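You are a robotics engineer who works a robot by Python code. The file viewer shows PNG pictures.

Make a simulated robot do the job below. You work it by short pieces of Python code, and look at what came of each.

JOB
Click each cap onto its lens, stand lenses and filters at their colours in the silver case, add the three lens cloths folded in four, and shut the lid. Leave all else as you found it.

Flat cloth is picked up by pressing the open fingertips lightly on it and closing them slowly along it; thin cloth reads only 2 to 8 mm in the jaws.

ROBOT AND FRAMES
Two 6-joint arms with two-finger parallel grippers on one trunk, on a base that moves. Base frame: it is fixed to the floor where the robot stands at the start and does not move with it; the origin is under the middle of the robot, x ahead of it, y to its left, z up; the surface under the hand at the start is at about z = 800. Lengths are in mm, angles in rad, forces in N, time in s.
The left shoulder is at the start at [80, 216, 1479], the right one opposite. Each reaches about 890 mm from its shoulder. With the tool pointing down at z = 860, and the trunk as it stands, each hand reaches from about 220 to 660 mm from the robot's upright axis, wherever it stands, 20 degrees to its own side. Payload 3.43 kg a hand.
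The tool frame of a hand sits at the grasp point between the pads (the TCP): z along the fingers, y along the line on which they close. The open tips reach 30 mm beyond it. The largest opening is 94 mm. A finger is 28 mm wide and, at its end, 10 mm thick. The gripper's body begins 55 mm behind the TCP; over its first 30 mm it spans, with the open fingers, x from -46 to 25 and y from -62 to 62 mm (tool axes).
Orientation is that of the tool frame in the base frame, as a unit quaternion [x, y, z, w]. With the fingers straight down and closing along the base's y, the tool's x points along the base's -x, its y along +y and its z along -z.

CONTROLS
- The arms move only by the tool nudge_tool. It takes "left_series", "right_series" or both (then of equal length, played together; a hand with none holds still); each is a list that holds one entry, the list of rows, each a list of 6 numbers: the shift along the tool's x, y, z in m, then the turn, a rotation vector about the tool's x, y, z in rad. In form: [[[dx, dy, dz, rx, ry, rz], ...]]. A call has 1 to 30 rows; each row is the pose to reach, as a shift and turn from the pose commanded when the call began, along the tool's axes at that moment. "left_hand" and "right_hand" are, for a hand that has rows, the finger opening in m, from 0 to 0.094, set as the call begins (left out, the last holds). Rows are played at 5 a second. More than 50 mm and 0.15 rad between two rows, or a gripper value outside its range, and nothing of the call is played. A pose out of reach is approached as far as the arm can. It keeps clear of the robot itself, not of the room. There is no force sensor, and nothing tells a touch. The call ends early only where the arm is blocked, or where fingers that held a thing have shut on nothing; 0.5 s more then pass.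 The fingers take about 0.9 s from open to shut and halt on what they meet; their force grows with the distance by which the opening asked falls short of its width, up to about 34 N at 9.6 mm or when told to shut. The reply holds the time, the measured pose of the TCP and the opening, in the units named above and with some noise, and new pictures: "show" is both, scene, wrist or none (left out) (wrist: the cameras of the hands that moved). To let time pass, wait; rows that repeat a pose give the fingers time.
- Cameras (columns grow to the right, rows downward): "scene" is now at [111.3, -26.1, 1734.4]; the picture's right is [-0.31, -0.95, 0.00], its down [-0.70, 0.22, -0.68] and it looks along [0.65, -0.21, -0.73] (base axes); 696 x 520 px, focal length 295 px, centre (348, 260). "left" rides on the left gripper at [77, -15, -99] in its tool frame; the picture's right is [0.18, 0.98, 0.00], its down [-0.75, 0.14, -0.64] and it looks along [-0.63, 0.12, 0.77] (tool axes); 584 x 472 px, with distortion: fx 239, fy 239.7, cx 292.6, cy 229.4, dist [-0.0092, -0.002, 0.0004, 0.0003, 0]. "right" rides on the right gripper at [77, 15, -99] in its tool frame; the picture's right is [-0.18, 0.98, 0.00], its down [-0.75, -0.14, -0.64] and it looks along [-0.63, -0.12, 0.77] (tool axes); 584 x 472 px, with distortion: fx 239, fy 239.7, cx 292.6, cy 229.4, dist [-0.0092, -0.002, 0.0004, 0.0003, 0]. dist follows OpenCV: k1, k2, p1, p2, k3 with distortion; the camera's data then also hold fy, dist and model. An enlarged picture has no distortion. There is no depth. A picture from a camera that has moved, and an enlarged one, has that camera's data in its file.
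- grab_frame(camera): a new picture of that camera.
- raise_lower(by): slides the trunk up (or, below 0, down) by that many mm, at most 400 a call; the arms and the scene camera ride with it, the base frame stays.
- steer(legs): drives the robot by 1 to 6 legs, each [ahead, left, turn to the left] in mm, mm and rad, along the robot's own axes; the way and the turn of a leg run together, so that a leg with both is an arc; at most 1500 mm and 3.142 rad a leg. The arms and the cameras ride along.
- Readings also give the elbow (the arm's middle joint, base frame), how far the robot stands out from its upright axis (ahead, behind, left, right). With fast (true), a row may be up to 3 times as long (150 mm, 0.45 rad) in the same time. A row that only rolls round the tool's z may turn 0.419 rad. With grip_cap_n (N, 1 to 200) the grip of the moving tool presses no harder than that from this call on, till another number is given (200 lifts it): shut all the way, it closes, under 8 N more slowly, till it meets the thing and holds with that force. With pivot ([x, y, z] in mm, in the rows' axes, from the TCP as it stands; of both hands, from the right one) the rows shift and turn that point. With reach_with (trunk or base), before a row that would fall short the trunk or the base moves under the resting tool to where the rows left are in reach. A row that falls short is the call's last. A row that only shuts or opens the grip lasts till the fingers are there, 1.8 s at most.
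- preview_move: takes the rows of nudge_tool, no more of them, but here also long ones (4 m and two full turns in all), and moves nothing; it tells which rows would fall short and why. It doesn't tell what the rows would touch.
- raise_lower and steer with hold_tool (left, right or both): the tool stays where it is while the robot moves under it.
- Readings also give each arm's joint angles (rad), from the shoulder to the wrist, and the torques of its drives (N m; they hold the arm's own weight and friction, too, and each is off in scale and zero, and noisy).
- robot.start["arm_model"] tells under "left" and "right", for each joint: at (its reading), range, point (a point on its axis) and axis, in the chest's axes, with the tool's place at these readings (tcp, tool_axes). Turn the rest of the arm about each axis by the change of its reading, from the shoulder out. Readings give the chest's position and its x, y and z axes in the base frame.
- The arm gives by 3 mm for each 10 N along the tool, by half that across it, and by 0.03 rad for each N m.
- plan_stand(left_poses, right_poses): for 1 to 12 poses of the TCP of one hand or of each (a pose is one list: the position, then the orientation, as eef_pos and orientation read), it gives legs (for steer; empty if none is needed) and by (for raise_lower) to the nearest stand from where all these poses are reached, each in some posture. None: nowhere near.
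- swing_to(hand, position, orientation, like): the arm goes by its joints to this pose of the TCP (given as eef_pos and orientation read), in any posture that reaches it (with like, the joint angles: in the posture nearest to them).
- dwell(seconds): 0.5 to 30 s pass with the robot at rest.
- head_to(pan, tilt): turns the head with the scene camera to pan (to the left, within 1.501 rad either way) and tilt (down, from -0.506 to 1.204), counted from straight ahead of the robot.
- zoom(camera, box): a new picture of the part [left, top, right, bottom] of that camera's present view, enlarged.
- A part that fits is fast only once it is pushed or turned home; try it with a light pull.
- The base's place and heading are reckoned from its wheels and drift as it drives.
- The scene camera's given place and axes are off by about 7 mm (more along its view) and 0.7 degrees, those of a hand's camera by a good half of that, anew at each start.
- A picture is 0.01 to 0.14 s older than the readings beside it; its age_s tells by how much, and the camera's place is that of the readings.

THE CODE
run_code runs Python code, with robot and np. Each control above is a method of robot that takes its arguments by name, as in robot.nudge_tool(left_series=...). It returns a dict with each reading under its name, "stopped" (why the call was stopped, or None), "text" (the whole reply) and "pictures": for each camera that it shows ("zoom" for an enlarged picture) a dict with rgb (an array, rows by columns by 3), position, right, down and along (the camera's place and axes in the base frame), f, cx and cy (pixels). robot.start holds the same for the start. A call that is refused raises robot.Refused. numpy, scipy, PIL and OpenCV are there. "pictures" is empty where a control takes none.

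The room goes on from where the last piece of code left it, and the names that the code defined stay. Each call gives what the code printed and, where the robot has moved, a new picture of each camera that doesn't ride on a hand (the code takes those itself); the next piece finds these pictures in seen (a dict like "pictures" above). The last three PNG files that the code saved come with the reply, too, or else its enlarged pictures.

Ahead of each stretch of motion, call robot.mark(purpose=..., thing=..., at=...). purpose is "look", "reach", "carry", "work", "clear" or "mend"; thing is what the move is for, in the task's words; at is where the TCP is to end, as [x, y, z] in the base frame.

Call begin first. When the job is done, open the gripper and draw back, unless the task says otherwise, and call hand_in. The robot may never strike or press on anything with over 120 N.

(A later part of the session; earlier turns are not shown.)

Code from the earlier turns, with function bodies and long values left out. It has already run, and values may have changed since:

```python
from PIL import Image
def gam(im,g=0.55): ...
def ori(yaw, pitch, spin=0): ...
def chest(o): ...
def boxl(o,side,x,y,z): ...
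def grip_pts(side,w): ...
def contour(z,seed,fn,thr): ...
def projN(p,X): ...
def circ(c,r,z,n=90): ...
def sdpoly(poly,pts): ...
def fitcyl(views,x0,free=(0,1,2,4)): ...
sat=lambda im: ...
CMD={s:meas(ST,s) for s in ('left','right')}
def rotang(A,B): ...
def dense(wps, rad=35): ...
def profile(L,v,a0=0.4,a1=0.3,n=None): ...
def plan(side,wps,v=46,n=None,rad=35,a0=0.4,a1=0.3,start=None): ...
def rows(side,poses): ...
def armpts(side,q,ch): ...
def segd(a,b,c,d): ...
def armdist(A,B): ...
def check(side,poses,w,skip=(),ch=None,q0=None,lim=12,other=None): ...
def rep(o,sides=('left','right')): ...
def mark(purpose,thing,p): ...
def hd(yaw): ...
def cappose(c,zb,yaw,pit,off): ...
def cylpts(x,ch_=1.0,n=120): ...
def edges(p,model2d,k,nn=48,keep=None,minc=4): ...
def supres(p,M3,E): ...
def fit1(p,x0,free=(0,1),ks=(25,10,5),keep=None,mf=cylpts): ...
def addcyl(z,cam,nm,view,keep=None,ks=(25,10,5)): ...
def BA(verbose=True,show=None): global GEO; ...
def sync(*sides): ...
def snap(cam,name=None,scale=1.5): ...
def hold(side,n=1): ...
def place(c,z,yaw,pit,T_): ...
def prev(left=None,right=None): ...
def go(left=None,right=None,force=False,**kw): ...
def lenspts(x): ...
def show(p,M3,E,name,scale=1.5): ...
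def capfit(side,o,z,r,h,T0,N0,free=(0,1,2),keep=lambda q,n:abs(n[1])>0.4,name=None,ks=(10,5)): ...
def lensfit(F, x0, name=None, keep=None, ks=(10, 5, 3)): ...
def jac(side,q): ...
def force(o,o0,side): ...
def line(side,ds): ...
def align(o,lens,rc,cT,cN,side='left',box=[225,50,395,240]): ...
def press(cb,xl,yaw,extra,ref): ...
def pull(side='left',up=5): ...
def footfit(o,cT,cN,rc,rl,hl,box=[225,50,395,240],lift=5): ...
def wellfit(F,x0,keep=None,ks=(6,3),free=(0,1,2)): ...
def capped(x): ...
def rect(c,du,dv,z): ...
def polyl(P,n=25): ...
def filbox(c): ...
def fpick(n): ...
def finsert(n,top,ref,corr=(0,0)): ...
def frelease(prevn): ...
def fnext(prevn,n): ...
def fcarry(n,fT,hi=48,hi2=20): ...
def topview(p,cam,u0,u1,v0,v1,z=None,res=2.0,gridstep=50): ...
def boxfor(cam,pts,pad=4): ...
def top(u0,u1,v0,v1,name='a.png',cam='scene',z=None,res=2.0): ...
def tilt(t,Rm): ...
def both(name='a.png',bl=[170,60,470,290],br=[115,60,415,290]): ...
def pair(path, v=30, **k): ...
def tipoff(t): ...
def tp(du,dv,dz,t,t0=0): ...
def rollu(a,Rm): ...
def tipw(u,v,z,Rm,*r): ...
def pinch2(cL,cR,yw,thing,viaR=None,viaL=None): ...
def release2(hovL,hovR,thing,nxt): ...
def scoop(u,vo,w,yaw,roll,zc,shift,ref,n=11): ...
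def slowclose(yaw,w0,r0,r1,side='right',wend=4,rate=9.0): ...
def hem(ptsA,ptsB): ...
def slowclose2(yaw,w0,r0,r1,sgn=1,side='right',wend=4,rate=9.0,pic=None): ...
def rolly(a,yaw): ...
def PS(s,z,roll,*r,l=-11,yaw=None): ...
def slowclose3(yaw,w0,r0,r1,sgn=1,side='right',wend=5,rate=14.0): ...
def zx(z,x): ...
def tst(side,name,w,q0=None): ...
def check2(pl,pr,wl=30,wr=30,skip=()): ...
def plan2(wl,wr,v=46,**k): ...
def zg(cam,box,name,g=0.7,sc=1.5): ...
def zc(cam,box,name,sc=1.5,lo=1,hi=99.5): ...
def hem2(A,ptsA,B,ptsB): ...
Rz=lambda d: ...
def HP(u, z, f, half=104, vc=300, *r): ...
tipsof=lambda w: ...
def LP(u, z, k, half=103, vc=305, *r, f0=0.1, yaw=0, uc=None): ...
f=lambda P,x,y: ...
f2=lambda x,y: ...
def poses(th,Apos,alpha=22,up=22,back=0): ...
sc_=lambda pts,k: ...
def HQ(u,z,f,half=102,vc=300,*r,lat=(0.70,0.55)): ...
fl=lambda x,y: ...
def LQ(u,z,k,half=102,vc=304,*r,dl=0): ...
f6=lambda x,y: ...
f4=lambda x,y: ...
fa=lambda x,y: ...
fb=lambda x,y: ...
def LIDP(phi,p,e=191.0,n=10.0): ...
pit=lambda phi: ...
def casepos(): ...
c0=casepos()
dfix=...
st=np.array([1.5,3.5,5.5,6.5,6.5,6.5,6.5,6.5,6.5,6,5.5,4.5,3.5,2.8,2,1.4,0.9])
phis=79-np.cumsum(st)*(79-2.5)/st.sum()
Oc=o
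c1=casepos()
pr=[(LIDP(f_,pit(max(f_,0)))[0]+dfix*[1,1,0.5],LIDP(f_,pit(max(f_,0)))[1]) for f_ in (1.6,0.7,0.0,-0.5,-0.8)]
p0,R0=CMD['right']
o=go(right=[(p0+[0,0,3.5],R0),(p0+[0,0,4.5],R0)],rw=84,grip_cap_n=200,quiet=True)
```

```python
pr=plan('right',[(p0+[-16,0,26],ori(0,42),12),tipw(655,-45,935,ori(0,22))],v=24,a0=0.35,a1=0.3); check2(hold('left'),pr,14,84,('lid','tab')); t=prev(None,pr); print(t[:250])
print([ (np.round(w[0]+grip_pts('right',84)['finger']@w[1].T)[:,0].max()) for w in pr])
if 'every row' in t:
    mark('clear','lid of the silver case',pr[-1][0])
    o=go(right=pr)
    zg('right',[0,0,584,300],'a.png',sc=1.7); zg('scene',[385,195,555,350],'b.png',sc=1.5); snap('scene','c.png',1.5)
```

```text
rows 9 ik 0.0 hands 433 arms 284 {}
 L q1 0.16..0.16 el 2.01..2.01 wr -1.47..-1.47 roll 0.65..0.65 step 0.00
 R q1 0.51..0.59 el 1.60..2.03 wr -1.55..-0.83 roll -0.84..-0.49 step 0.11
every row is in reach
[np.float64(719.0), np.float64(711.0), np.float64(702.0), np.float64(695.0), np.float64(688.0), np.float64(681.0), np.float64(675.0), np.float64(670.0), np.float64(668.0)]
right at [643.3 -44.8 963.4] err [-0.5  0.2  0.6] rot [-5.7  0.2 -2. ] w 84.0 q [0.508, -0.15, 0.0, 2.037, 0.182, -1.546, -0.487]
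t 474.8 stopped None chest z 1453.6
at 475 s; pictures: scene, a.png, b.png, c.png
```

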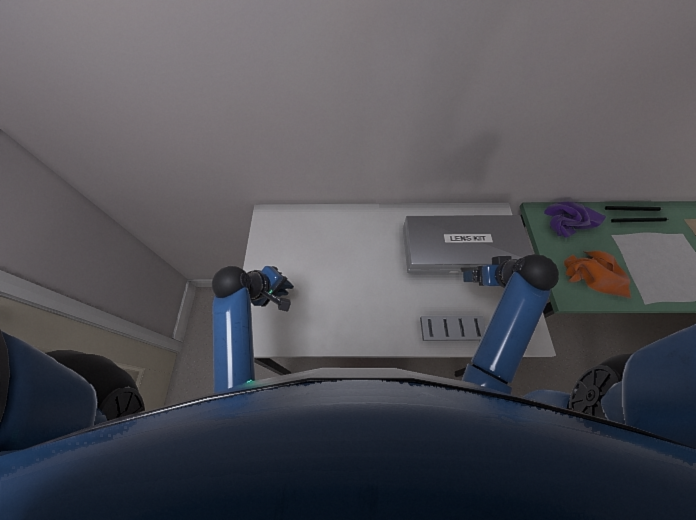

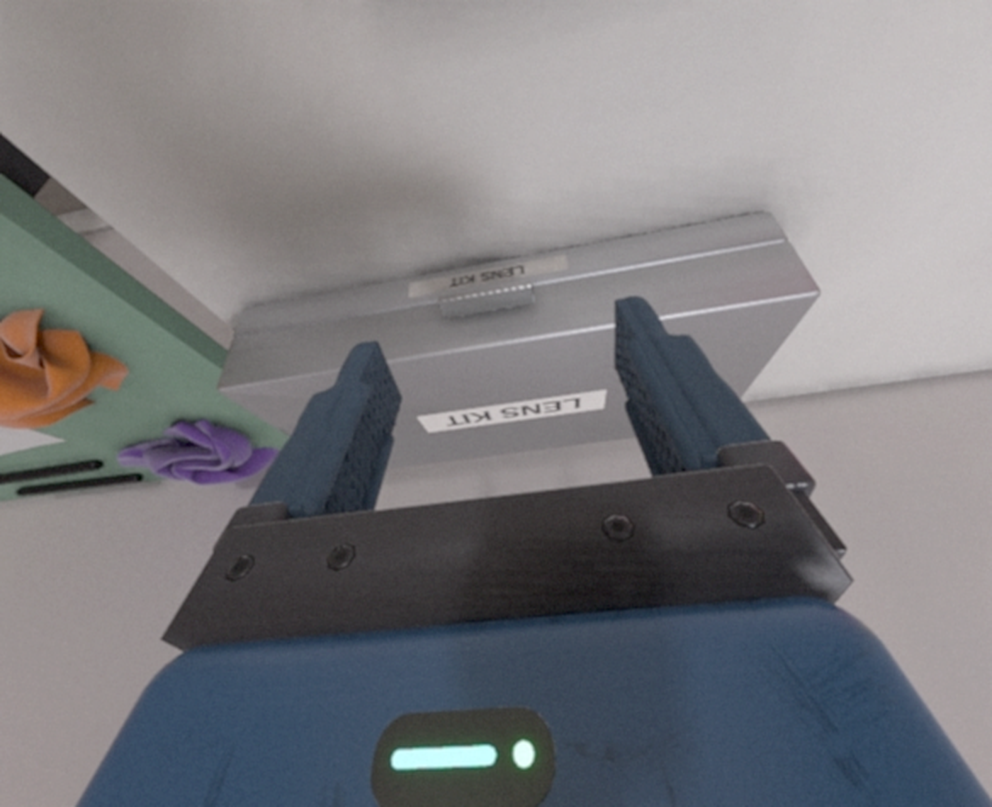

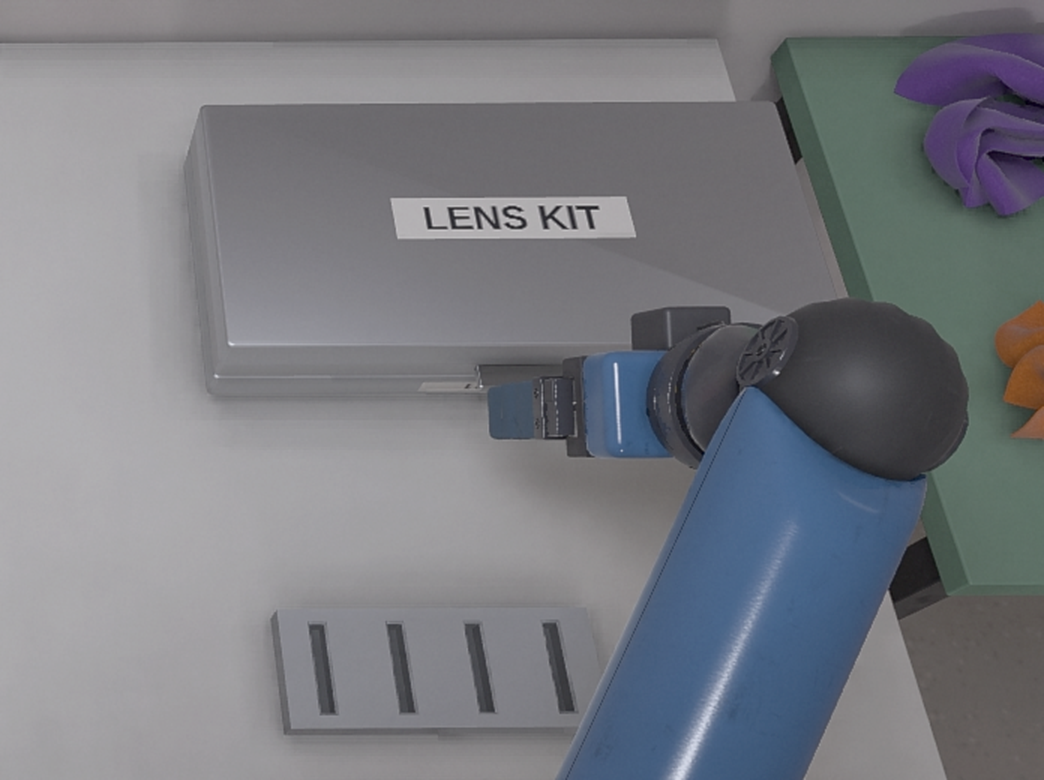

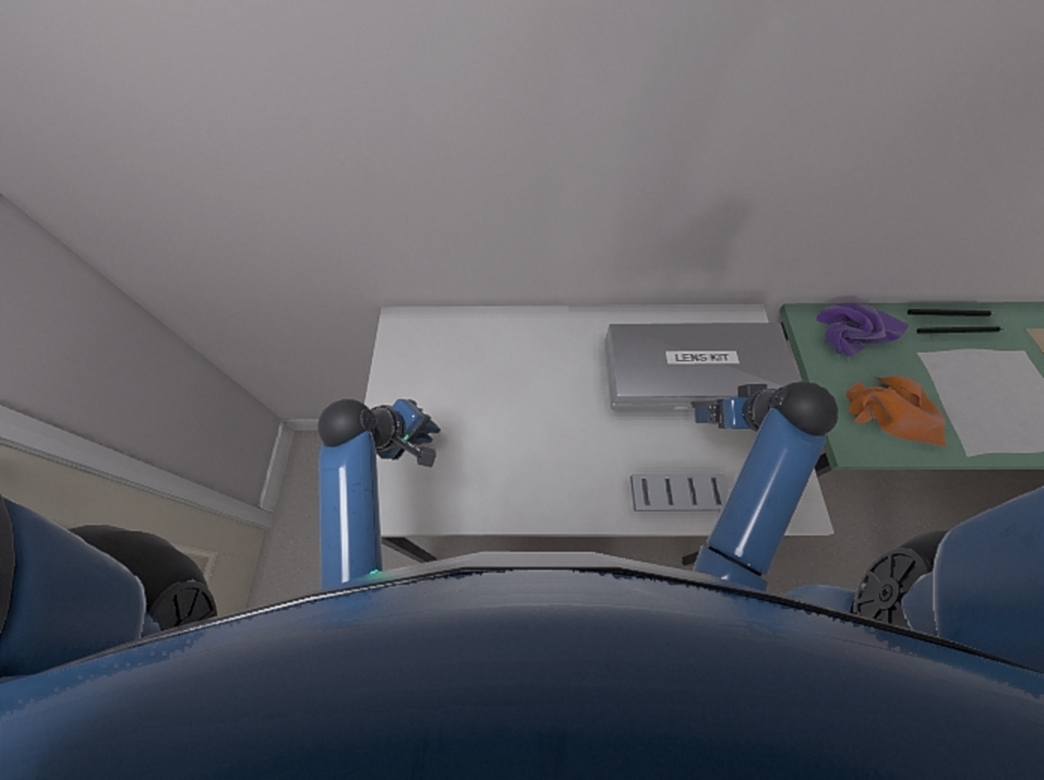

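```python
Bz=zc('right',[380,110,500,200],'a.png',sc=1.3); Az=zc('scene',[398,208,440,280],'b.png',sc=1.4)
top(470,640,-110,170,'c.png',z=825,res=3)
```

```text
at 475 s; pictures: a.png, b.png, c.png
```

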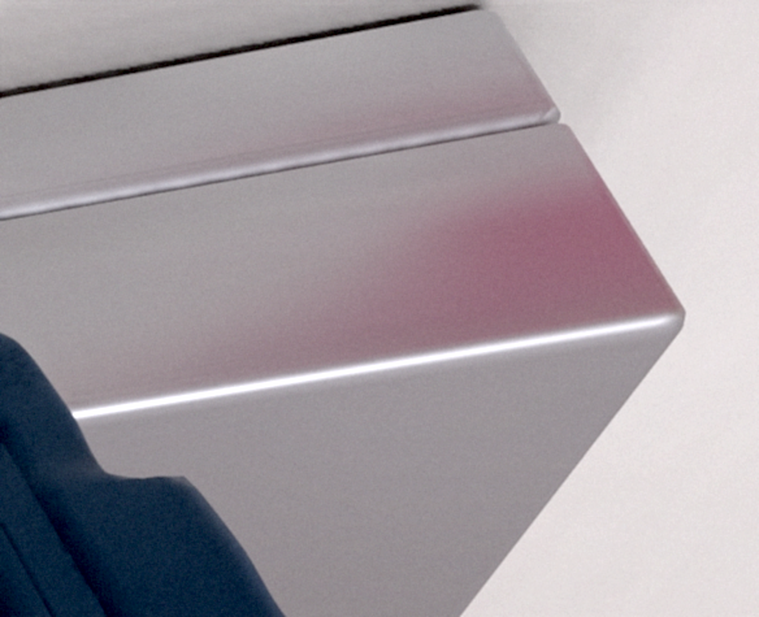

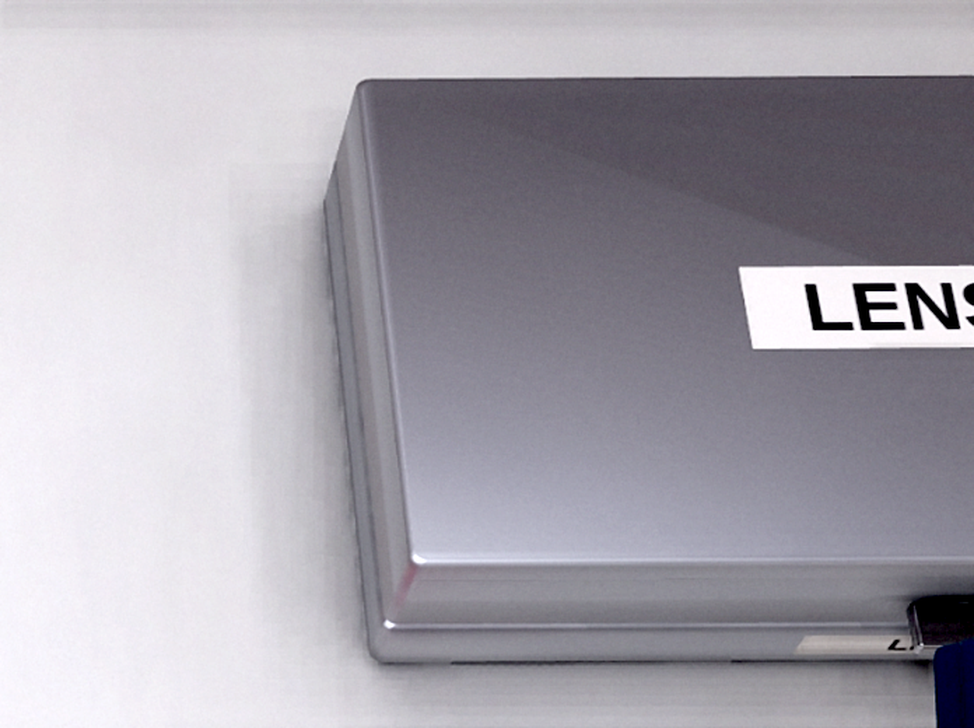

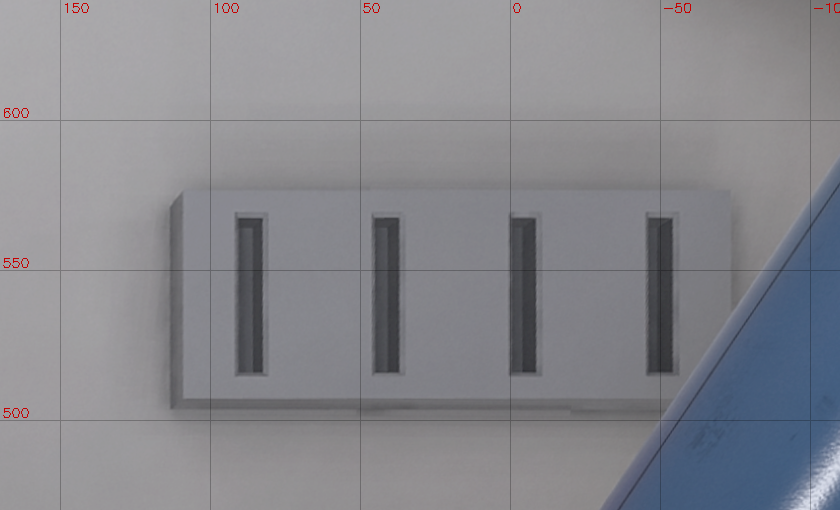

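Request:
hand_in()

```text
Handed in.
```

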